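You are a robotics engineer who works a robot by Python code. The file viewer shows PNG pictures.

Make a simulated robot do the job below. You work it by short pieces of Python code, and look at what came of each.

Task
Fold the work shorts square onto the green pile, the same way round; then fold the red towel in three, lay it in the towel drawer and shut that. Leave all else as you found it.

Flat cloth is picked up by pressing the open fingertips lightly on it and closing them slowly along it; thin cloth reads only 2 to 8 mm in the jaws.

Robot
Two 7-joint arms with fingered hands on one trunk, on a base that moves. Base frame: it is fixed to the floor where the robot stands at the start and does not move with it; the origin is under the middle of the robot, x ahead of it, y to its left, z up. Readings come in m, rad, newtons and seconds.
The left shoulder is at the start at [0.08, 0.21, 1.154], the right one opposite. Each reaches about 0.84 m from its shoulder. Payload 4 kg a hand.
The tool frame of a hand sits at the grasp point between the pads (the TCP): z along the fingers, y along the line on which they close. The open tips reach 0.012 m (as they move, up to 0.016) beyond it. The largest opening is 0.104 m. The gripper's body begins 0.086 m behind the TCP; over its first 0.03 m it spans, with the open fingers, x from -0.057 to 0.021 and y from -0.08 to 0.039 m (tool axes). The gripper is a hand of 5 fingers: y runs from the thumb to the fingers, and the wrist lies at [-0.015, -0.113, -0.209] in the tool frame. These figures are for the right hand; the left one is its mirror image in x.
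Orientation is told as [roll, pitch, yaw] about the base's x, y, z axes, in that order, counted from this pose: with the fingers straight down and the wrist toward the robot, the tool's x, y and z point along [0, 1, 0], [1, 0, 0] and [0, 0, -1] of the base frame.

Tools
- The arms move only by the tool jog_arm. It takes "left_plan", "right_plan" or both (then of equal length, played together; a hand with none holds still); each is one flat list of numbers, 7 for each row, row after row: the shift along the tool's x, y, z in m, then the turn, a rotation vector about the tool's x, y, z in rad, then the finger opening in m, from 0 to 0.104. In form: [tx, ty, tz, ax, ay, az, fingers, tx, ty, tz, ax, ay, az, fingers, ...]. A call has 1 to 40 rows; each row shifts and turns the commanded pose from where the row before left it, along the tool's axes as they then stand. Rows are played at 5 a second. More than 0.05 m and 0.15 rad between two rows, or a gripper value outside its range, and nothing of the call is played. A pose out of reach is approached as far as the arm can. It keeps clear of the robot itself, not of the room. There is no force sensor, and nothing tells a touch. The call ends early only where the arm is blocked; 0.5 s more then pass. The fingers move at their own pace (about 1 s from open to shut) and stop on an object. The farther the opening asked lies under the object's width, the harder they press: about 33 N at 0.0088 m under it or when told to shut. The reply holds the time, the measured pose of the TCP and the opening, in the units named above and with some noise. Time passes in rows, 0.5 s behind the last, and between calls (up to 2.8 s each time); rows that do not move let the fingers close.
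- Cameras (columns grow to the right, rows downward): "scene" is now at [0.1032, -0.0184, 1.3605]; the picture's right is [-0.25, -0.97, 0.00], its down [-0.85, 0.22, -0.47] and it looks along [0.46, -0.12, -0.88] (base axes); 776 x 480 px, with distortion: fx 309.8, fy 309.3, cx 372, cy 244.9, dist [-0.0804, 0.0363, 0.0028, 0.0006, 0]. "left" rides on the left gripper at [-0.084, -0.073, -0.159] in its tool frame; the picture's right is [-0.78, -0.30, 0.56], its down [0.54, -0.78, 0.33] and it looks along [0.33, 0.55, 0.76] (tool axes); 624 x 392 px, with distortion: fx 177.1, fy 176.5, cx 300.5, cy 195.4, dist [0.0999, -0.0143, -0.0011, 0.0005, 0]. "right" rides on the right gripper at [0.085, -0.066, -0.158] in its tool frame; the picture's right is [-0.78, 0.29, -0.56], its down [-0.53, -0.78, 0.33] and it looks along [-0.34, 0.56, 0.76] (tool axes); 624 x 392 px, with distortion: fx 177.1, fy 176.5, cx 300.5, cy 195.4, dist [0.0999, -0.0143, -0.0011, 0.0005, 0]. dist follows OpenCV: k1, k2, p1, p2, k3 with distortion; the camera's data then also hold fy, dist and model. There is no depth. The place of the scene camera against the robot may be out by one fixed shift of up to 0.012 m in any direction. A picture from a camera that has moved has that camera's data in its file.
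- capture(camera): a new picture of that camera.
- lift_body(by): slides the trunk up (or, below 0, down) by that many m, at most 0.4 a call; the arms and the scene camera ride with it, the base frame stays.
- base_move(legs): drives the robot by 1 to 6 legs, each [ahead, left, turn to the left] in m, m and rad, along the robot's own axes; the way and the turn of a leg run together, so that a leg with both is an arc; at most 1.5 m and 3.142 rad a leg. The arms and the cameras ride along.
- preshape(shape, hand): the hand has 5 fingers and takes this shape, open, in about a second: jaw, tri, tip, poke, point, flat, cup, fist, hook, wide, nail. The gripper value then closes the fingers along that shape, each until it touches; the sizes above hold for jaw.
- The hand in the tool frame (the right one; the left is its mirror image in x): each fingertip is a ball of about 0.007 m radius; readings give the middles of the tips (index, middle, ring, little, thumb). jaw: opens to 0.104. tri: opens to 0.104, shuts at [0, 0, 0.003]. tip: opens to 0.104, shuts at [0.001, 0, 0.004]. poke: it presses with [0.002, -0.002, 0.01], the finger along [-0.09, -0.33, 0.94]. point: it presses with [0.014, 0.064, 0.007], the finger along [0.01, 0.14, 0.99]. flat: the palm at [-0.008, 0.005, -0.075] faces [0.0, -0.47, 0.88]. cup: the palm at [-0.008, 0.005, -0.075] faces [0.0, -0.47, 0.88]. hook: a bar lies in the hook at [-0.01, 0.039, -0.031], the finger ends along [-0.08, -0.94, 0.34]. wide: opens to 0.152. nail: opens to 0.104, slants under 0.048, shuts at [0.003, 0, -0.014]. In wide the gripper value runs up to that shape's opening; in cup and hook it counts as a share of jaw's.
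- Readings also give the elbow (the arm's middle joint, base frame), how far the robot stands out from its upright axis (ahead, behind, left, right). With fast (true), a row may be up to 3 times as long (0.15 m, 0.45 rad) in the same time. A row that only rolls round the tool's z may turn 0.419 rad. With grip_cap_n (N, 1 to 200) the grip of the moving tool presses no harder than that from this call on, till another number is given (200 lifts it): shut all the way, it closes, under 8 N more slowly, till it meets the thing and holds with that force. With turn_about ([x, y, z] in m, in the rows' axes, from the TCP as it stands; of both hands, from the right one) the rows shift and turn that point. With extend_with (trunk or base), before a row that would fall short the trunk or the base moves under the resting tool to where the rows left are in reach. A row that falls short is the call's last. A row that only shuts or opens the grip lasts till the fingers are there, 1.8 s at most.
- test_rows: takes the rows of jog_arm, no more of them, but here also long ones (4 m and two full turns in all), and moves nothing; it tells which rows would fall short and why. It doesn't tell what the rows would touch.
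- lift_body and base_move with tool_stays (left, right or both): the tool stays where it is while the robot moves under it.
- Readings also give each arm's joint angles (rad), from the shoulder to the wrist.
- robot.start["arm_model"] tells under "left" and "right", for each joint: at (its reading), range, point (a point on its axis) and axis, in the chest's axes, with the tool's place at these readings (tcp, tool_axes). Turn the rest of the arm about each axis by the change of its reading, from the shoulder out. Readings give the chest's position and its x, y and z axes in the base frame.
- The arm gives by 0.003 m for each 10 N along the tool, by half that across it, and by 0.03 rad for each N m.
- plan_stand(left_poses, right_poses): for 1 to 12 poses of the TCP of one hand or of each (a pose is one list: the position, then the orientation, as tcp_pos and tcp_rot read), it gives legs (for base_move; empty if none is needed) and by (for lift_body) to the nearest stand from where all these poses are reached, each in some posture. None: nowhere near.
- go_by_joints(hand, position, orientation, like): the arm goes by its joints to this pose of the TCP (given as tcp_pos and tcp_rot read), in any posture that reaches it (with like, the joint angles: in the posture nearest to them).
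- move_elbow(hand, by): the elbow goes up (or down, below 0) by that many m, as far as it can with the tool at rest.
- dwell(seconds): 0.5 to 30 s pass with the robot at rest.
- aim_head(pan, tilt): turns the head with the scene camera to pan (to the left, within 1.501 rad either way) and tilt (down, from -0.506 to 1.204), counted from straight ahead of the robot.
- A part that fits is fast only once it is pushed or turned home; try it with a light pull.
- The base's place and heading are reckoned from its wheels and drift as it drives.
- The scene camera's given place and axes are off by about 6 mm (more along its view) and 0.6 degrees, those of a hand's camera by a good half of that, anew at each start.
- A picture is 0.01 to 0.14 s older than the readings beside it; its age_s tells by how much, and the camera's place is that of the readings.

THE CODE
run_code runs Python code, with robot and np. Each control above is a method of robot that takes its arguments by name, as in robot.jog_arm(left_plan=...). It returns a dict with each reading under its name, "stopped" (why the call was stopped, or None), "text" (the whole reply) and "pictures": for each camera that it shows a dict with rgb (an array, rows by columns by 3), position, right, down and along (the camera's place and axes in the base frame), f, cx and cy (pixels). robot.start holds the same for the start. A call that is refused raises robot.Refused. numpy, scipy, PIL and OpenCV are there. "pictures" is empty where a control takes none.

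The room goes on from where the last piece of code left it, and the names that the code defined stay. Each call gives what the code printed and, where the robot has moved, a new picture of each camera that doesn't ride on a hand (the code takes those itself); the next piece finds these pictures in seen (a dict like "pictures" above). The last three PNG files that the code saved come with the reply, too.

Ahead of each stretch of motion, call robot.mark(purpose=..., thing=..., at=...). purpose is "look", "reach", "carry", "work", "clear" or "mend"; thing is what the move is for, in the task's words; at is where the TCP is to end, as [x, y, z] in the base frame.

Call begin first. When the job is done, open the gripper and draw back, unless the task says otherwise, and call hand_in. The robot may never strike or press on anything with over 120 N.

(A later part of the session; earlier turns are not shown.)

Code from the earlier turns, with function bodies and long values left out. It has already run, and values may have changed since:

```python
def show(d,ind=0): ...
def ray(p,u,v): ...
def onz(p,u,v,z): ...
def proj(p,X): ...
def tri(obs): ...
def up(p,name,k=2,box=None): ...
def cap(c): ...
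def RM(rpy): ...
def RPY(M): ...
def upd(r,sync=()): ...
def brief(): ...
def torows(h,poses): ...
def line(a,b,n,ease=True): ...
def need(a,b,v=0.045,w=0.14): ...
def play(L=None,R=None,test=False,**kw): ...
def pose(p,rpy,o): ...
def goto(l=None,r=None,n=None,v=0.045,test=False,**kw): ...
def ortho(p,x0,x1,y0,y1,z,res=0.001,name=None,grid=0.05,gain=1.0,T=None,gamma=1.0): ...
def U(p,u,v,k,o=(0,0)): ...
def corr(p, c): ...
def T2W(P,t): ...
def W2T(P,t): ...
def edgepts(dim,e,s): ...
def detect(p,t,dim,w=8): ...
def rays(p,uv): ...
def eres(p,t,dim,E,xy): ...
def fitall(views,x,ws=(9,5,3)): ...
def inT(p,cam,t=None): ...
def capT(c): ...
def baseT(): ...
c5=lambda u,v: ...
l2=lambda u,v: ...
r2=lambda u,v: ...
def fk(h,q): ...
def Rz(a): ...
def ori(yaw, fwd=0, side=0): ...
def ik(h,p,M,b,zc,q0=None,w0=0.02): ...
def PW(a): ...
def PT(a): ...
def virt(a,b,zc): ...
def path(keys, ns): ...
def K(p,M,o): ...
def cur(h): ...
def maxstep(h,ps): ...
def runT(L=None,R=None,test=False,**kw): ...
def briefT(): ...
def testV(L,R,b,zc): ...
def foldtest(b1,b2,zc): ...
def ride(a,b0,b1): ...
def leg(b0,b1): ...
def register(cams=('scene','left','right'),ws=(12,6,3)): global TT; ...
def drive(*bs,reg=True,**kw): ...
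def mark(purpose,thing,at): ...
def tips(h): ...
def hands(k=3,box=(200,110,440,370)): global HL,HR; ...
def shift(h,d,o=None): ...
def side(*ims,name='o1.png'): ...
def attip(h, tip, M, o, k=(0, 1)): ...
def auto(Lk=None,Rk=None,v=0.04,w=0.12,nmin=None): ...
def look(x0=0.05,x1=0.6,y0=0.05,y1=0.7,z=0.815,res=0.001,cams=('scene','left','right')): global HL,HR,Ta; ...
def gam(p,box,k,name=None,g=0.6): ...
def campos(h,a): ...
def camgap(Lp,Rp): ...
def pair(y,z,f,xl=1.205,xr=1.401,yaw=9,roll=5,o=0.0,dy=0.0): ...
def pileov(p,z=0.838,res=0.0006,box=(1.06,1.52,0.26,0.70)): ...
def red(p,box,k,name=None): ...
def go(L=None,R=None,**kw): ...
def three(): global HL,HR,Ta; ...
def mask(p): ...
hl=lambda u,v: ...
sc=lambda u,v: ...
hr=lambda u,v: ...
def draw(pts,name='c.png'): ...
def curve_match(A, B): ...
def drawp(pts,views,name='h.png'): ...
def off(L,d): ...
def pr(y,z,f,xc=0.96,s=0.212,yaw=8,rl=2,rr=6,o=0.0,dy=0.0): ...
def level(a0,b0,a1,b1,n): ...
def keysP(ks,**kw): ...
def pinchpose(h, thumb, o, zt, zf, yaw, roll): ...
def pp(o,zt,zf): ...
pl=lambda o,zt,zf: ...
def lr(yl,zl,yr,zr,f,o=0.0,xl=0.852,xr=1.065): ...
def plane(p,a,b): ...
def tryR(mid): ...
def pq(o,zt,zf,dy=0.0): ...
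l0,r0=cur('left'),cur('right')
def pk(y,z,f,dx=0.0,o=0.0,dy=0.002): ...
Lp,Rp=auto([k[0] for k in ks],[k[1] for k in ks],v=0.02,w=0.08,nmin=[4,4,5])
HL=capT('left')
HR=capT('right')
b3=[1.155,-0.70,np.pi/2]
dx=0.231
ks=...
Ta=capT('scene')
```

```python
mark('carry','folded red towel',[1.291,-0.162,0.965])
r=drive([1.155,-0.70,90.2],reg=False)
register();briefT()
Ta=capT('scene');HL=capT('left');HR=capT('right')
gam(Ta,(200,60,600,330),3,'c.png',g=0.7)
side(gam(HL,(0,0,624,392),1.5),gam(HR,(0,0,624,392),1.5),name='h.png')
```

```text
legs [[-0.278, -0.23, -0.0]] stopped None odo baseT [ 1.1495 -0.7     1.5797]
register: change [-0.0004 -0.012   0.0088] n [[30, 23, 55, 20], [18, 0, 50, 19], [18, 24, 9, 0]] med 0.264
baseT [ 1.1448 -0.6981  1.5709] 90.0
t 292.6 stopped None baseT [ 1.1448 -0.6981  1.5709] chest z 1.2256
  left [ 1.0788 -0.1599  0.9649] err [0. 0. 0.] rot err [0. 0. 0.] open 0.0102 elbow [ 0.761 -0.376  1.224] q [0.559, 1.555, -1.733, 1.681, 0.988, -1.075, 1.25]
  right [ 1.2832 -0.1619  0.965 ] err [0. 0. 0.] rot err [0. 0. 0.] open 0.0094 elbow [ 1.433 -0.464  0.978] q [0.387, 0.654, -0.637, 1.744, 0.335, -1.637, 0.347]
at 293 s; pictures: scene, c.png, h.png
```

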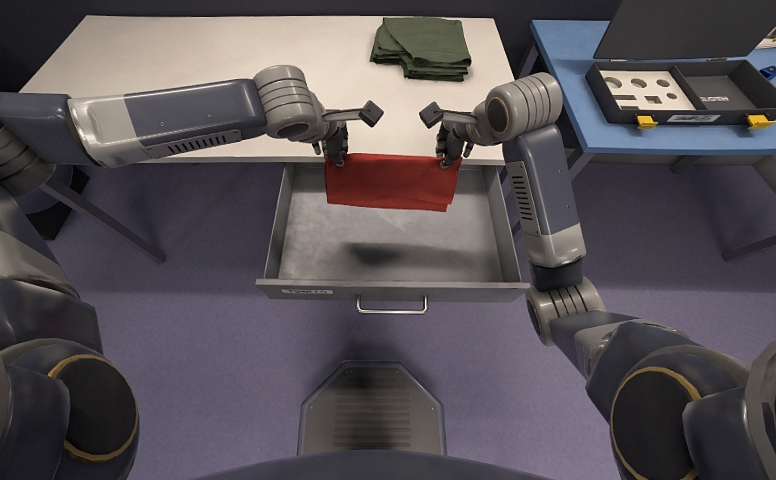

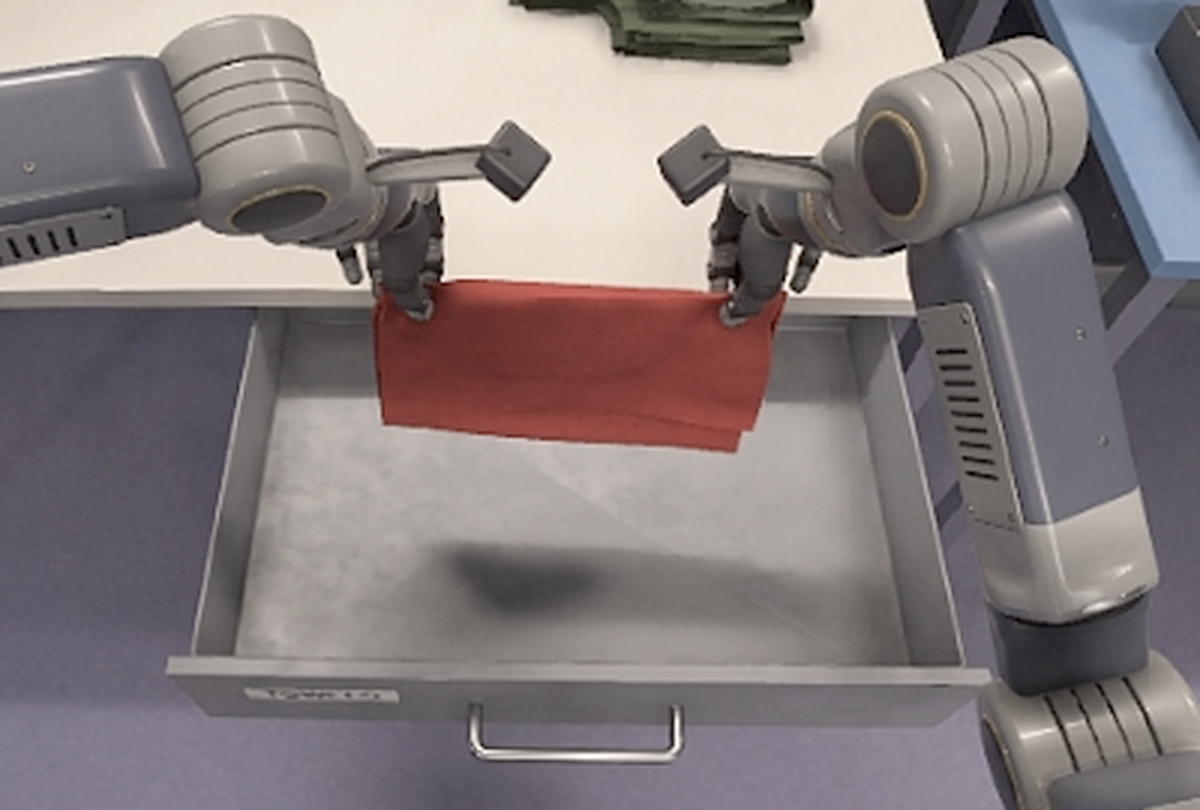

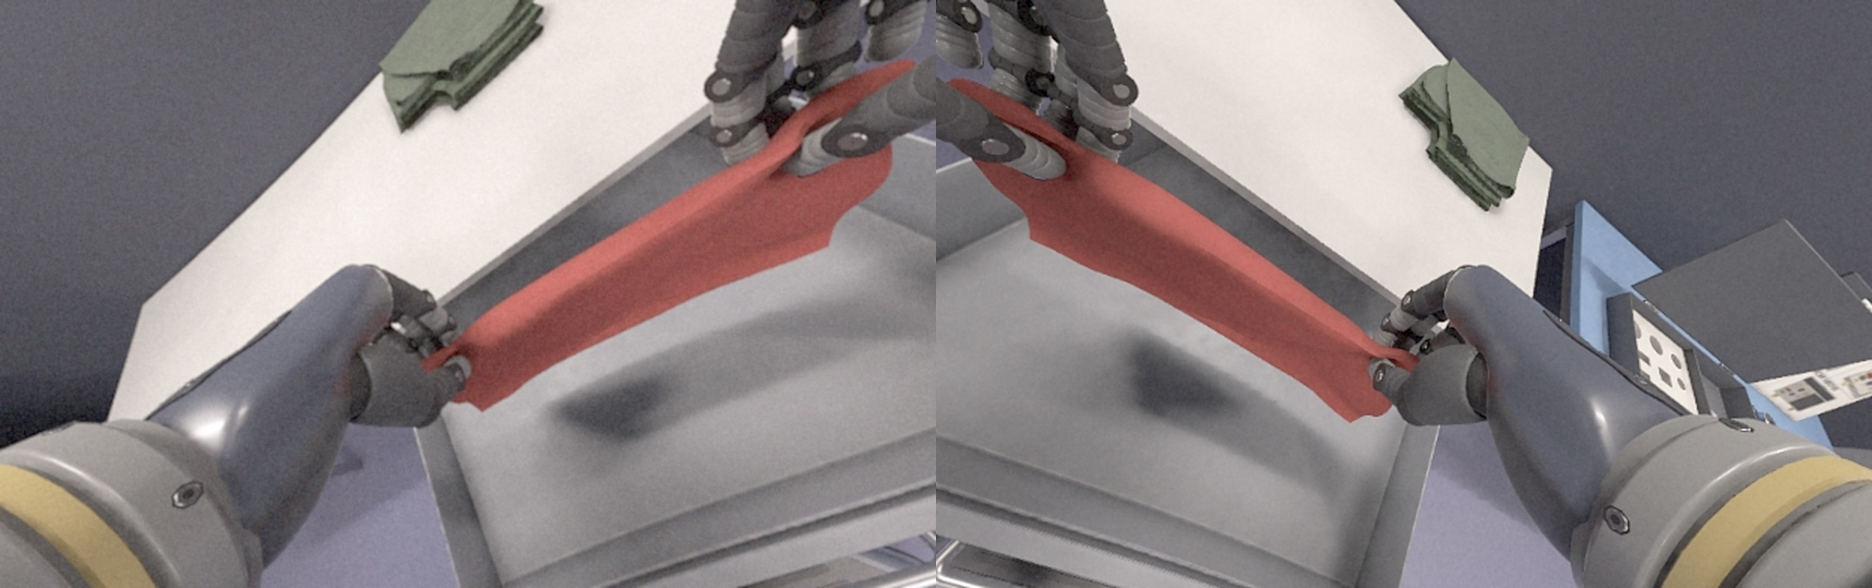

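```python
oS=(200,60)
def inter(a,b,ax):
    o,d=ray(*a);o2,d2=ray(*b);i=[k for k in range(3) if k!=ax]
    t=np.linalg.solve(np.array([d[i],-d2[i]]).T,(o2-o)[i]);return (o+t[0]*d).round(3)
for z in (0.65,0.66,0.672):
    print(z,[onz(*a,z).round(3).tolist() if False else (lambda o,d:(o+d*(z-o[2])/d[2])[:2].round(3).tolist())(*ray(*a)) for a in (U(Ta,289,322,3,oS),U(Ta,235,655,3,oS),U(Ta,848,328,3,oS),U(Ta,909,662,3,oS),U(HL,448,415,1.5),U(HL,503,583,1.5),U(HR,469,428,1.5),U(HR,414,580,1.5),U(HL,900,444,1.5),U(HR,20,449,1.5),U(HL,890,222,1.5),U(HR,40,232,1.5))])
side(ortho(HL,0.85,1.52,-0.42,0.08,0.66,0.0011,gamma=0.8),ortho(HR,0.85,1.52,-0.42,0.08,0.66,0.0011,gamma=0.8),ortho(Ta,0.85,1.52,-0.42,0.08,0.66,0.0011,gamma=0.8))
Ta2=capT('scene');print('bottom corners',tri([U(Ta,384,424,3,oS),U(HR,1030-936,238,1.5),U(HL,482,411,1.5)]),tri([U(Ta,751,431,3,oS),U(HL,828,246,1.5),U(HR,1351-936,421,1.5)]))
```

```text
0.65 [[0.886, 0.091], [0.886, -0.296], [1.496, 0.092], [1.491, -0.295], [0.898, -0.125], [0.888, -0.341], [1.498, -0.132], [1.488, -0.334], [1.334, -0.345], [1.034, -0.344], [1.504, -0.177], [0.87, -0.171]]
0.66 [[0.889, 0.082], [0.889, -0.299], [1.491, 0.084], [1.486, -0.299], [0.903, -0.128], [0.894, -0.339], [1.493, -0.134], [1.482, -0.332], [1.33, -0.343], [1.038, -0.342], [1.496, -0.178], [0.877, -0.172]]
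0.672 [[0.893, 0.072], [0.893, -0.304], [1.486, 0.073], [1.481, -0.303], [0.909, -0.13], [0.9, -0.336], [1.486, -0.136], [1.476, -0.329], [1.325, -0.34], [1.042, -0.339], [1.488, -0.179], [0.885, -0.173]]
bottom corners (array([ 1.037 , -0.1851,  0.8545]), [0.0020032229237994578, 0.00396819024819832, 0.0035154562367709437]) (array([ 1.311 , -0.1983,  0.8712]), [0.004501890290832305, 0.0029623679044210663, 0.002331856186935734])
at 295 s; pictures: o1.png
```

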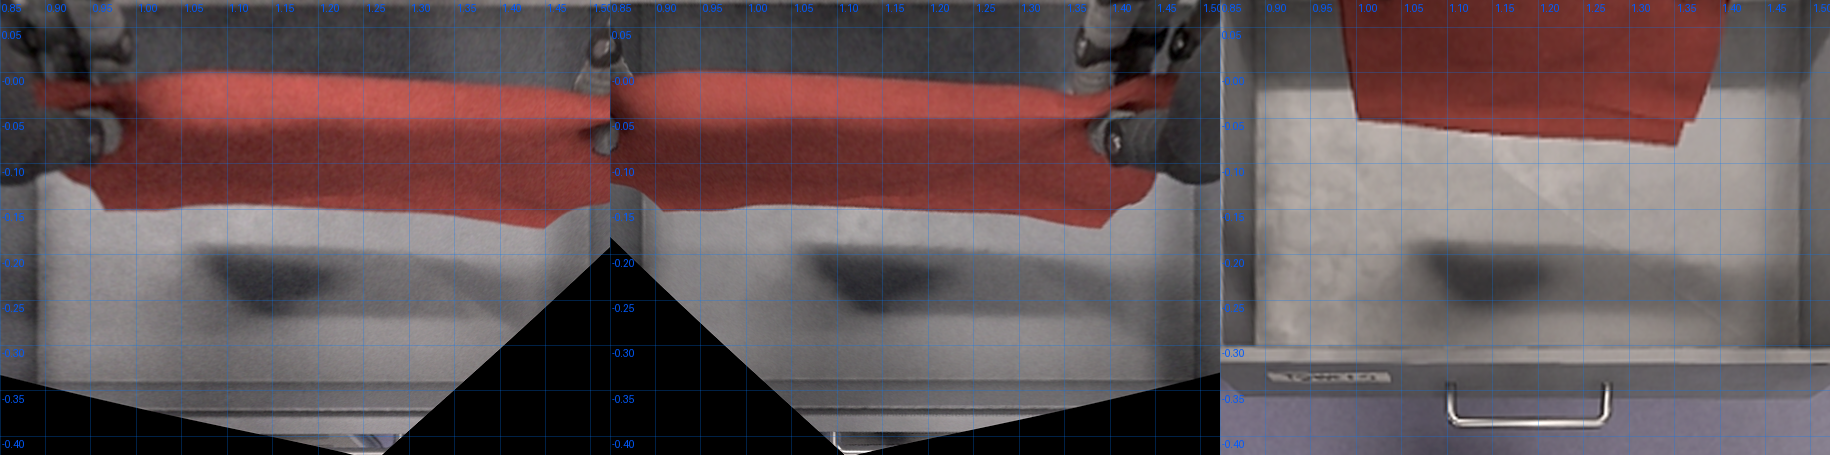

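```python
dx=0.2245
ks=[pk(-0.235,0.895,-2,dx),pk(-0.272,0.825,-4,dx),pk(-0.247,0.790,-8,dx),pk(-0.205,0.754,-12,dx),pk(-0.174,0.719,-15,dx),pk(-0.160,0.695,-17,dx)]
Lp,Rp=auto([k[0] for k in ks],[k[1] for k in ks],v=0.022,w=0.08,nmin=[5,5,3,3,3,3])
print(len(Lp),camgap(Lp,Rp).min())
mark('carry','folded red towel',Rp[-1][0])
r=go(L=Lp,R=Rp)
look(0.95,1.42,-0.38,-0.05,0.685,0.0008)
gam(Ta,(250,140,550,320),4,'c.png',g=0.7)
side(gam(HL,(0,0,624,392),1.5),gam(HR,(0,0,624,392),1.5),name='h.png')
print(tips('left'),tips('right'))
```

```text
22 0.062
t 300.2 stopped None baseT [ 1.1448 -0.6982  1.5709] chest z 1.2257
  left [ 1.0783 -0.1578  0.6949] err [-0.0002  0.0002 -0.0001] rot err [-0.004  0.001  0.001] open 0.0103 elbow [ 0.847 -0.364  1.093] q [0.271, 1.087, -1.983, 0.92, 1.093, -0.675, 0.958]
  right [ 1.2839 -0.1602  0.6949] err [-0.0006 -0.0002 -0.0001] rot err [ 0.    -0.001  0.   ] open 0.0092 elbow [ 1.413 -0.492  0.958] q [0.321, 0.52, -0.738, 0.995, 0.342, -1.047, 0.246]
[[ 1.0857 -0.1476  0.6877]
 [ 1.067  -0.1465  0.6879]
 [ 1.052  -0.1486  0.6898]
 [ 1.0349 -0.1423  0.7001]
 [ 1.0787 -0.1641  0.6962]] [[ 1.2762 -0.1504  0.6878]
 [ 1.2932 -0.1479  0.6859]
 [ 1.3115 -0.1522  0.6896]
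 [ 1.3269 -0.1464  0.6998]
 [ 1.282  -0.168   0.6948]]
at 300 s; pictures: scene, o1.png, c.png, h.png
```

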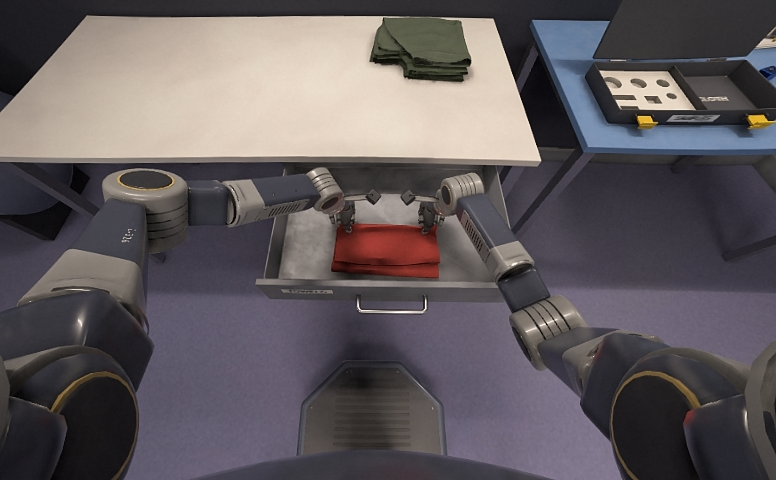

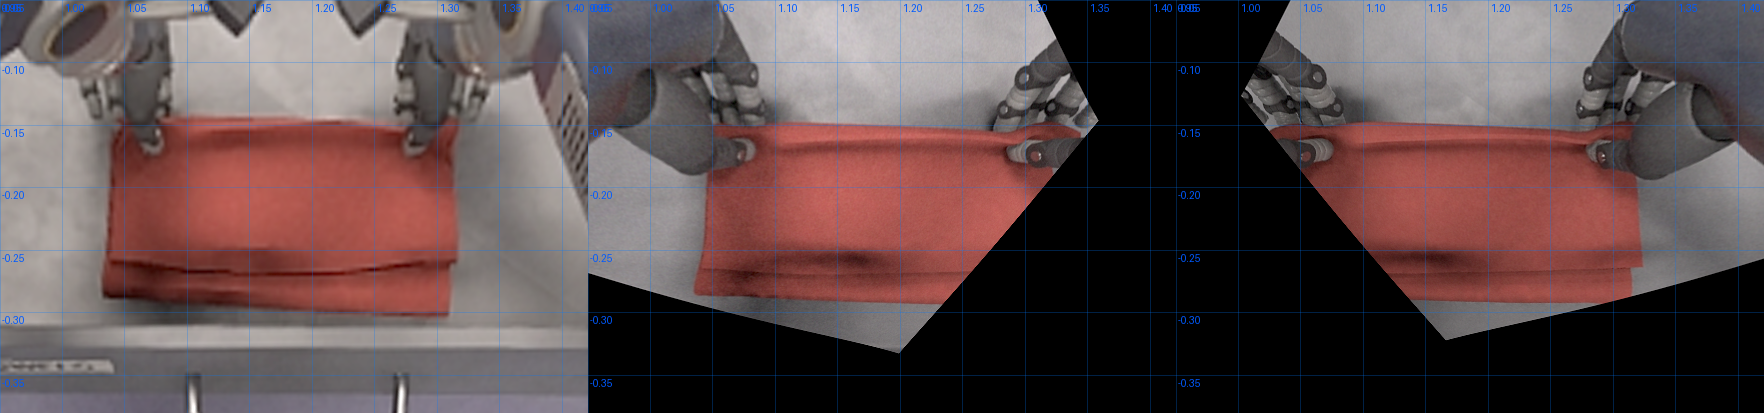

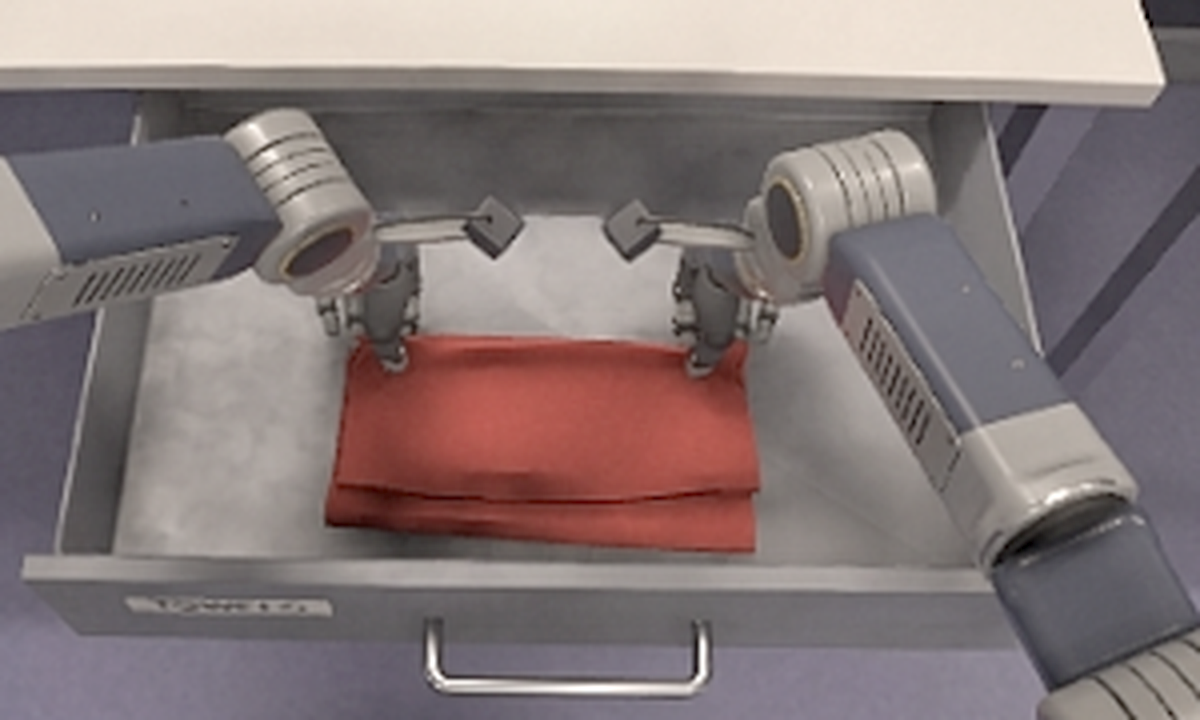

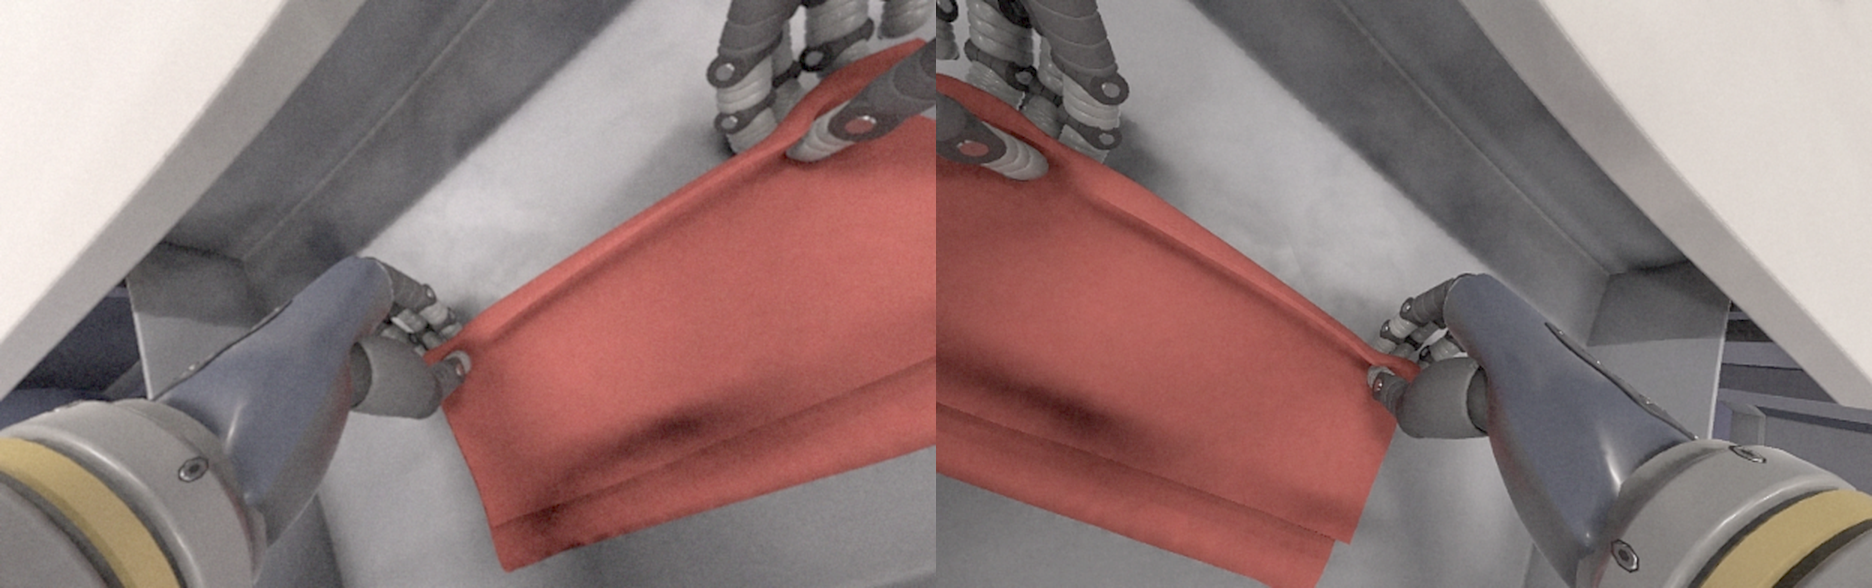

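```python
ks=[pk(-0.138,0.699,-13,dx,0.04),pk(-0.130,0.725,-10,dx,0.048),pk(-0.165,0.81,-2,dx,0.048)]
Lp,Rp=auto([k[0] for k in ks],[k[1] for k in ks],v=0.025,w=0.08,nmin=[5,3,4])
mark('clear','folded red towel',Rp[-1][0])
r=go(L=Lp,R=Rp)
look(0.95,1.42,-0.38,-0.05,0.685,0.0008)
gam(Ta,(250,140,550,320),4,'c.png',g=0.7)
side(gam(HL,(0,0,624,392),1.5),gam(HR,(0,0,624,392),1.5),name='h.png')
```

```text
t 303.1 stopped None baseT [ 1.1448 -0.6981  1.5709] chest z 1.2254
  left [ 1.0779 -0.1625  0.8094] err [-0.0006  0.0005 -0.0006] rot err [ 0.    -0.002  0.001] open 0.047 elbow [ 0.782 -0.375  1.144] q [0.499, 1.269, -2.002, 1.473, 0.621, -0.829, 1.428]
  right [ 1.2846 -0.1644  0.8101] err [0.0001 0.0006 0.0001] rot err [ 0.    -0.001  0.   ] open 0.0468 elbow [ 1.409 -0.546  0.938] q [0.476, 0.342, -0.724, 1.536, 0.187, -1.175, 0.22]
at 303 s; pictures: scene, o1.png, c.png, h.png
```

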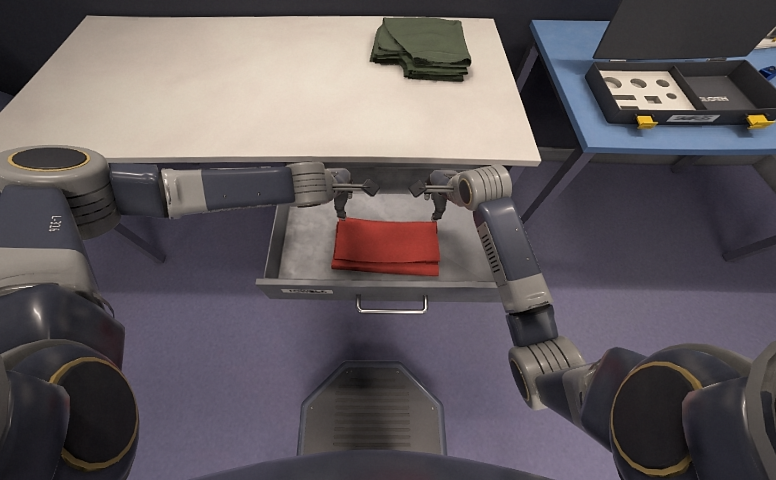

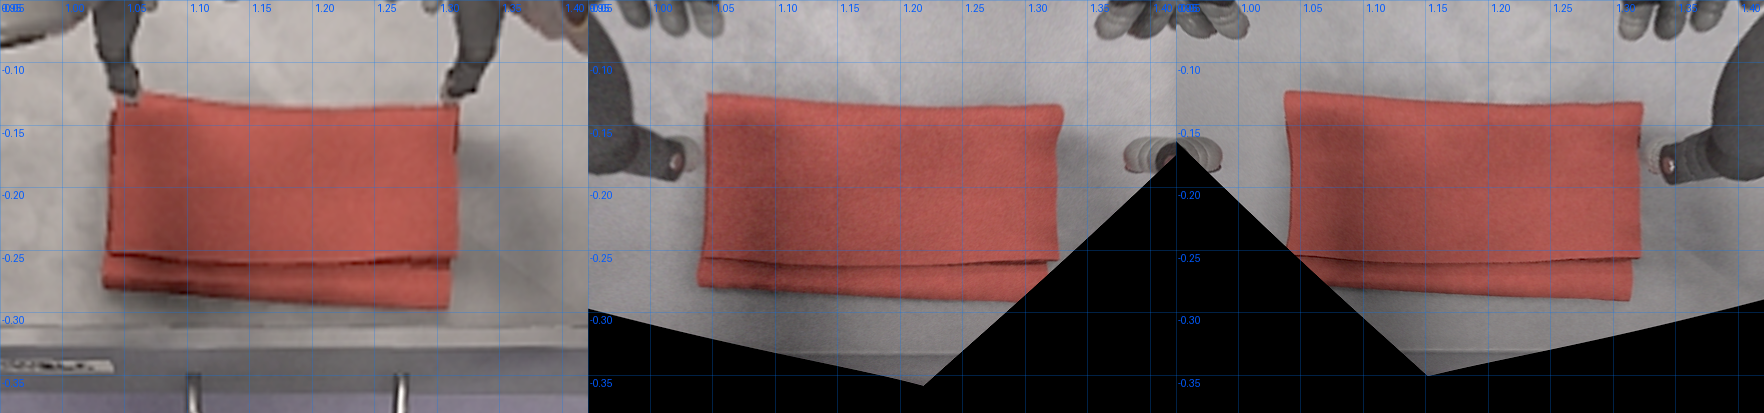

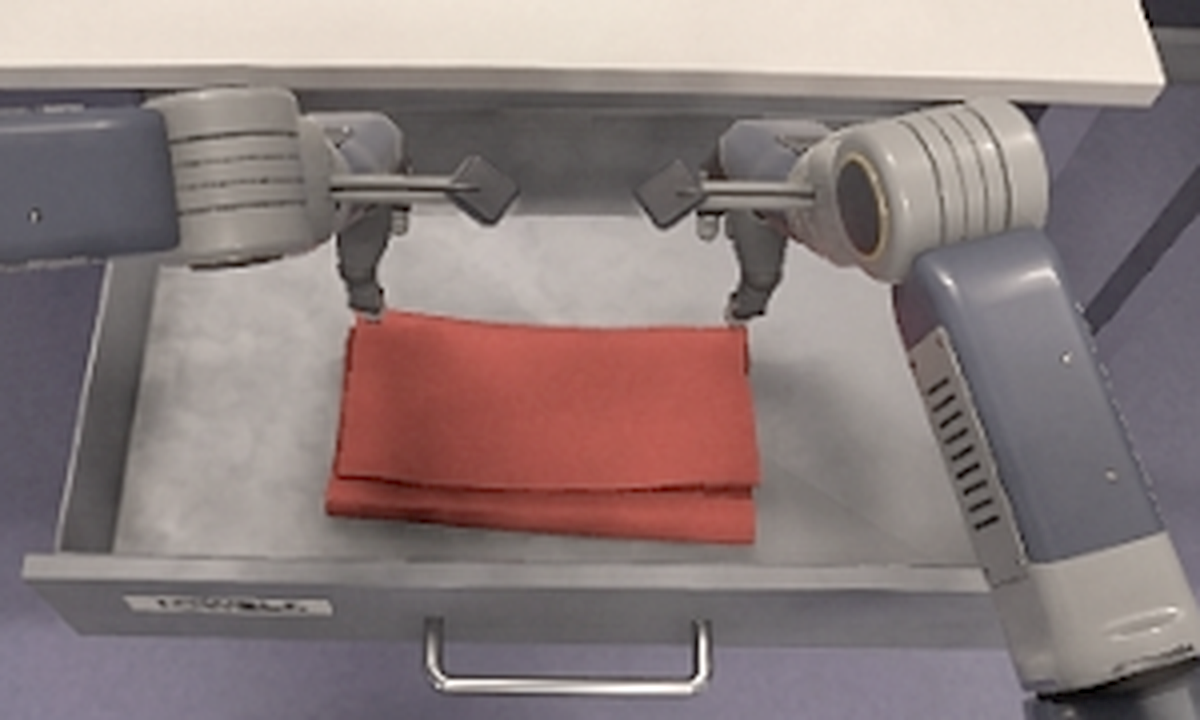

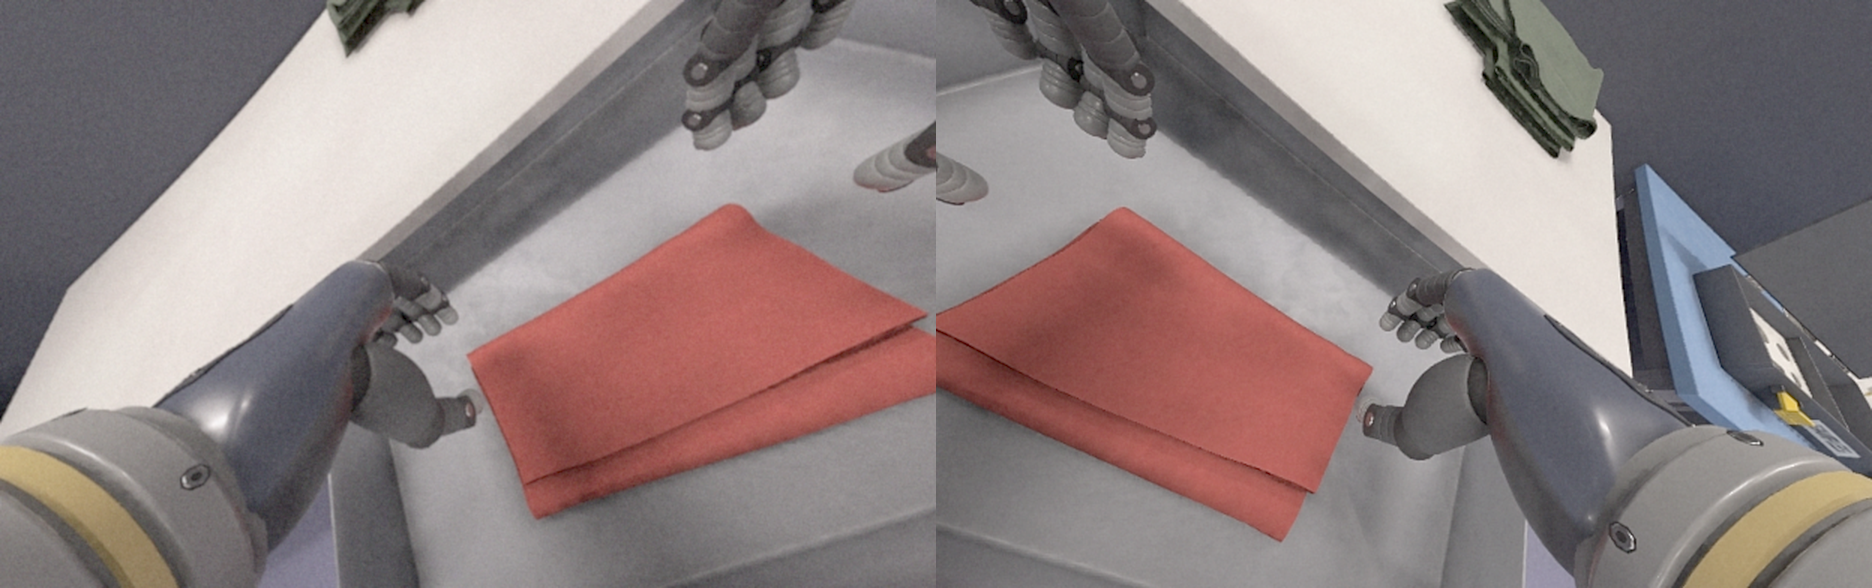

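```python
Rk=[K([1.24,-0.32,0.83],ori(93,5,3),0.035),K([1.19,-0.44,0.80],ori(90,10,0),0.03),K([1.17,-0.462,0.695],ori(90,12,0),0.03)]
Lk=[K([1.03,-0.22,0.87],ori(86,2,-4),0.06),K([0.96,-0.27,0.91],ori(88,5,-2),0.08),K([0.93,-0.29,0.92],ori(90,5,0),0.09)]
Lp,Rp=auto(Lk,Rk,v=0.035,w=0.09,nmin=[5,5,5])
PP=line(Rp[-1],K([1.17,-0.105,0.695],ori(90,24,0),0.03),17)
print(len(Lp),camgap(Lp,Rp).min())
r=runT(Lp+[Lp[-1]]*18,Rp+PP+[K([1.17,-0.065,0.695],ori(90,24,0),0.03)],test=True)
```

```text
15 0.07
(np.float64(0.0252), np.float64(0.019)) (np.float64(0.0426), np.float64(0.035))
every row is in reach
left fingertips at the last pose, as now bent (base frame): [[0.213, -0.071, 0.918], [0.197, -0.072, 0.918], [0.181, -0.073, 0.922], [0.165, -0.074, 0.934], [0.213, -0.134, 0.914]]
right fingertips at the last pose, as now bent (base frame): [[0.42, 0.173, 0.703], [0.437, 0.174, 0.703], [0.454, 0.175, 0.708], [0.47, 0.173, 0.719], [0.433, 0.117, 0.679]]
at 303 s; pictures: scene
```

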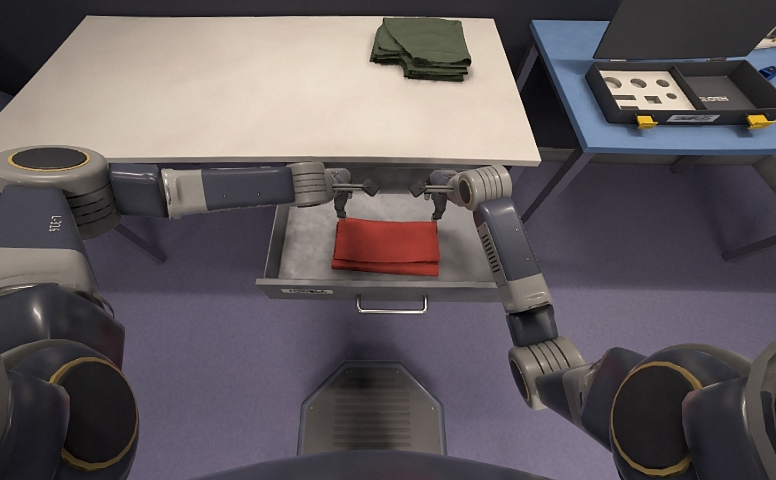

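```python
mark('reach','handle of the towel drawer',Rp[-1][0])
r=go(L=Lp,R=Rp)
Ta=capT('scene');HL=capT('left');HR=capT('right')
side(gam(HL,(0,0,624,392),1.5),gam(HR,(0,0,624,392),1.5),name='h.png')
look(0.95,1.42,-0.38,-0.05,0.685,0.0008,('scene','left'))
print(tips('right'))
```

```text
t 306.7 stopped None baseT [ 1.1448 -0.6982  1.5709] chest z 1.2259
  left [ 0.9285 -0.2901  0.9195] err [-0.0015 -0.0001 -0.0005] rot err [ 0.     0.    -0.001] open 0.09 elbow [ 0.653 -0.521  1.23 ] q [1.18, 1.548, -2.115, 2.241, 0.377, -0.993, 1.546]
  right [ 1.1692 -0.4622  0.6946] err [-0.0008 -0.0002 -0.0004] rot err [ 0.005 -0.002 -0.003] open 0.0313 elbow [ 1.331 -0.836  1.021] q [0.183, -0.77, -0.656, 1.599, -1.602, -0.52, 1.456]
[[ 1.1632 -0.4404  0.6949]
 [ 1.1807 -0.4398  0.6953]
 [ 1.1966 -0.4397  0.7002]
 [ 1.2123 -0.4411  0.7113]
 [ 1.1701 -0.4832  0.6871]]
at 307 s; pictures: scene, h.png, o1.png
```

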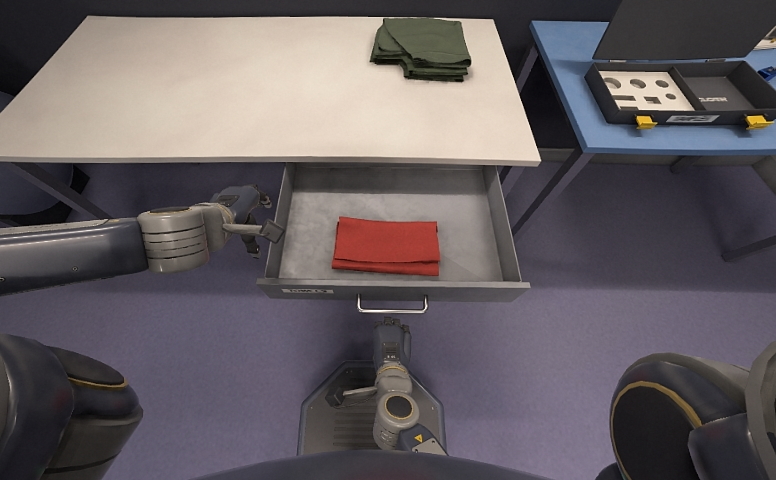

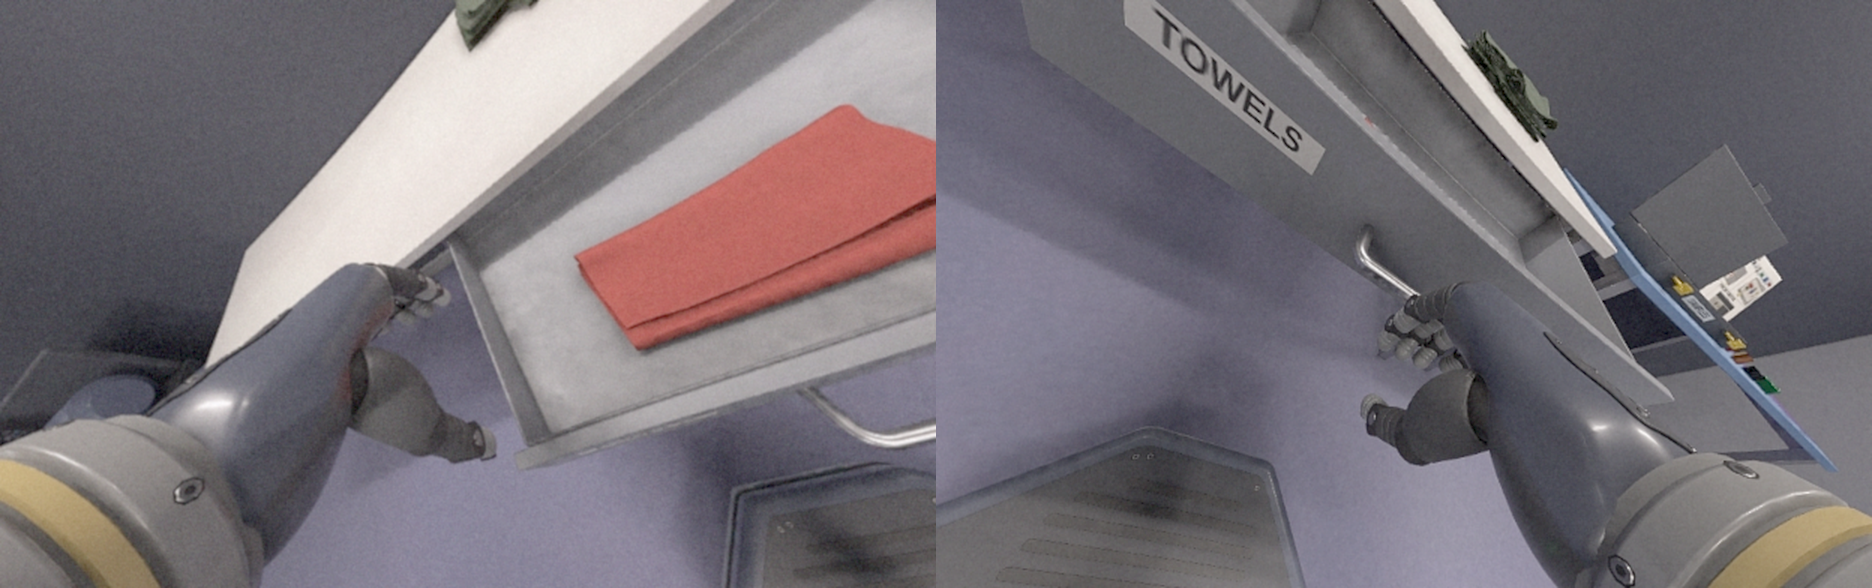

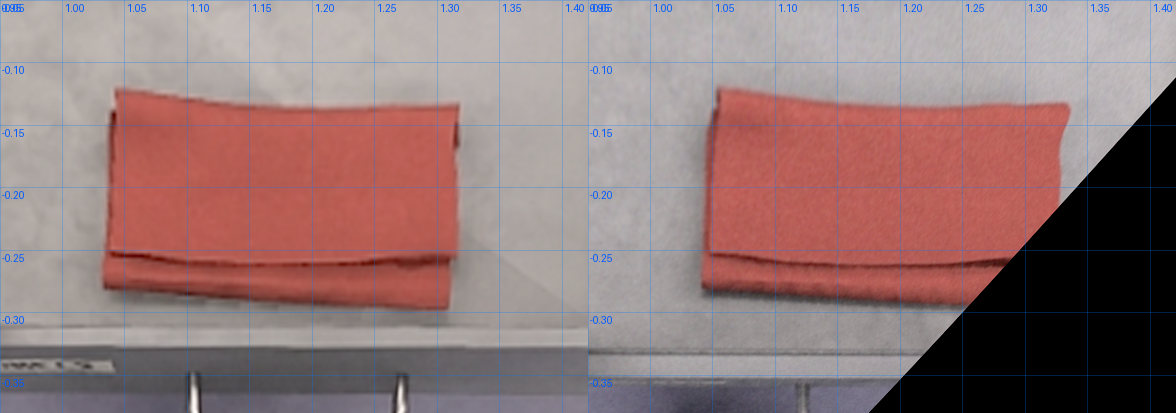

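```python
red(HL,(370,55,624,245),5,'h.png');red(Ta,(320,205,450,285),9,'c.png')
```

```text
at 307 s; pictures: h.png, c.png
```

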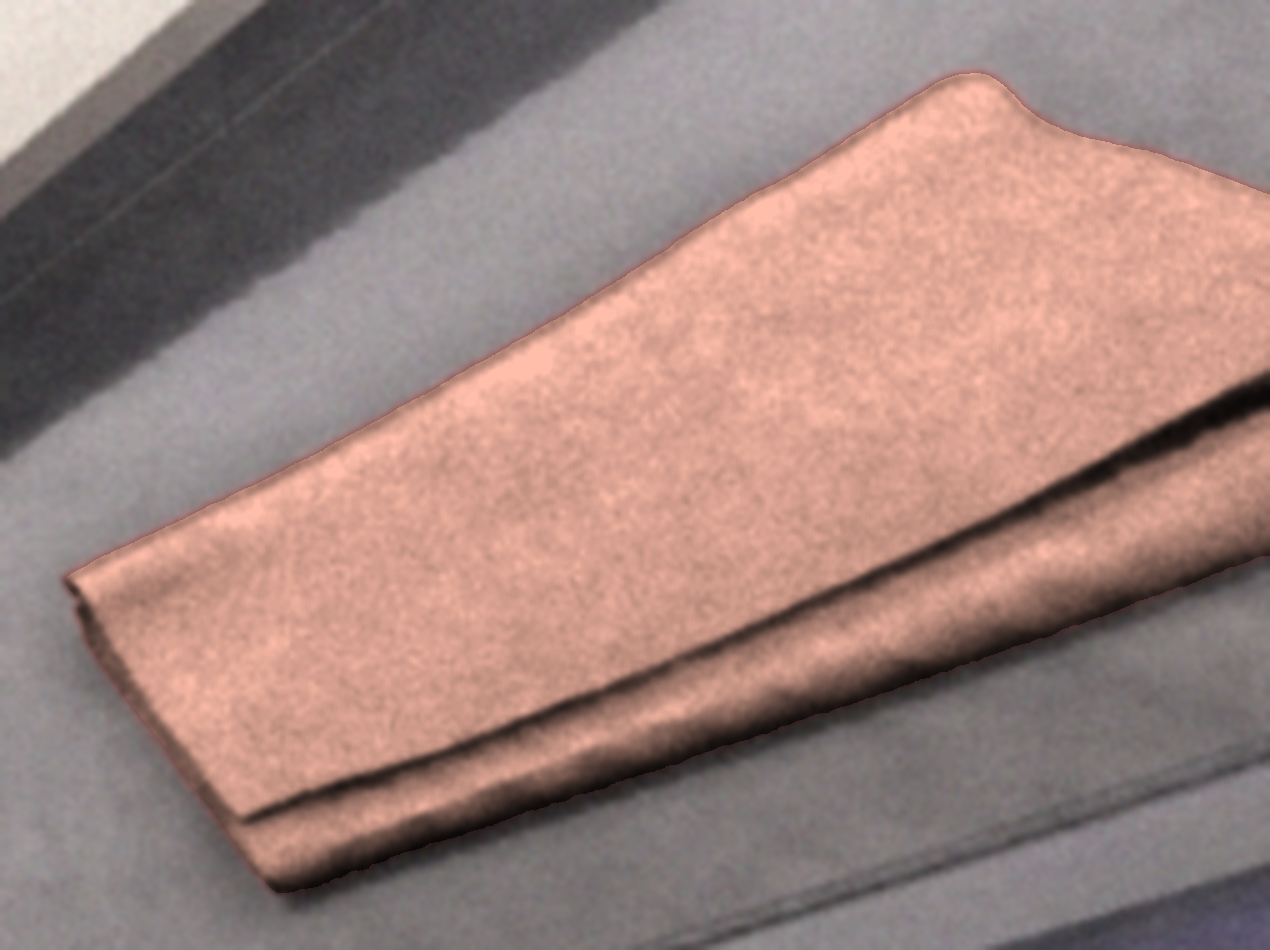

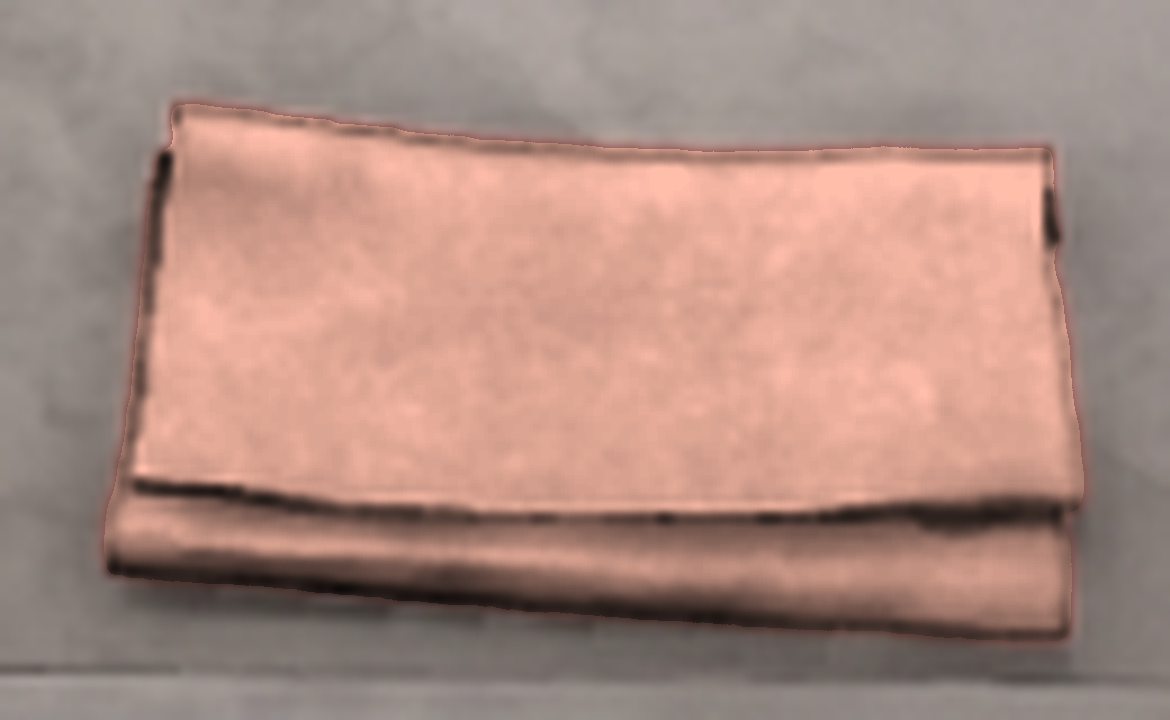

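```python
_,Rp=auto(None,[K([1.17,-0.44,0.695],ori(90,13,0),0.03),K([1.17,-0.28,0.695],ori(90,19,0),0.03),K([1.17,-0.105,0.695],ori(90,24,0),0.03)],v=0.025,nmin=[3,8,10])
mark('work','towel drawer, push shut',[1.17,-0.07,0.695])
r=go(R=Rp)
Ta=capT('scene');HL=capT('left');HR=capT('right')
side(gam(HL,(200,0,624,300),2.2),gam(HR,(60,0,484,300),2.2),name='h.png')
gam(Ta,(250,120,570,260),4,'c.png',g=0.7);print(tips('right'))
```

```text
t 311.1 stopped None baseT [ 1.1448 -0.6981  1.5709] chest z 1.2254
  left [ 0.9284 -0.2903  0.9195] err [-0.0016 -0.0003 -0.0005] rot err [ 0.     0.    -0.001] open 0.09 elbow [ 0.653 -0.522  1.23 ] q [1.182, 1.55, -2.115, 2.246, 0.377, -0.993, 1.546]
  right [ 1.1681 -0.1068  0.6938] err [-0.0019 -0.0018 -0.0012] rot err [-0.    -0.003 -0.   ] open 0.0312 elbow [ 1.39  -0.478  0.961] q [0.099, 0.515, -1.227, 0.843, -0.782, -0.719, 1.728]
[[ 1.1621 -0.0856  0.6987]
 [ 1.179  -0.0861  0.7   ]
 [ 1.1956 -0.0861  0.7041]
 [ 1.2113 -0.0899  0.7146]
 [ 1.1689 -0.1257  0.682 ]]
at 311 s; pictures: scene, h.png, c.png
```

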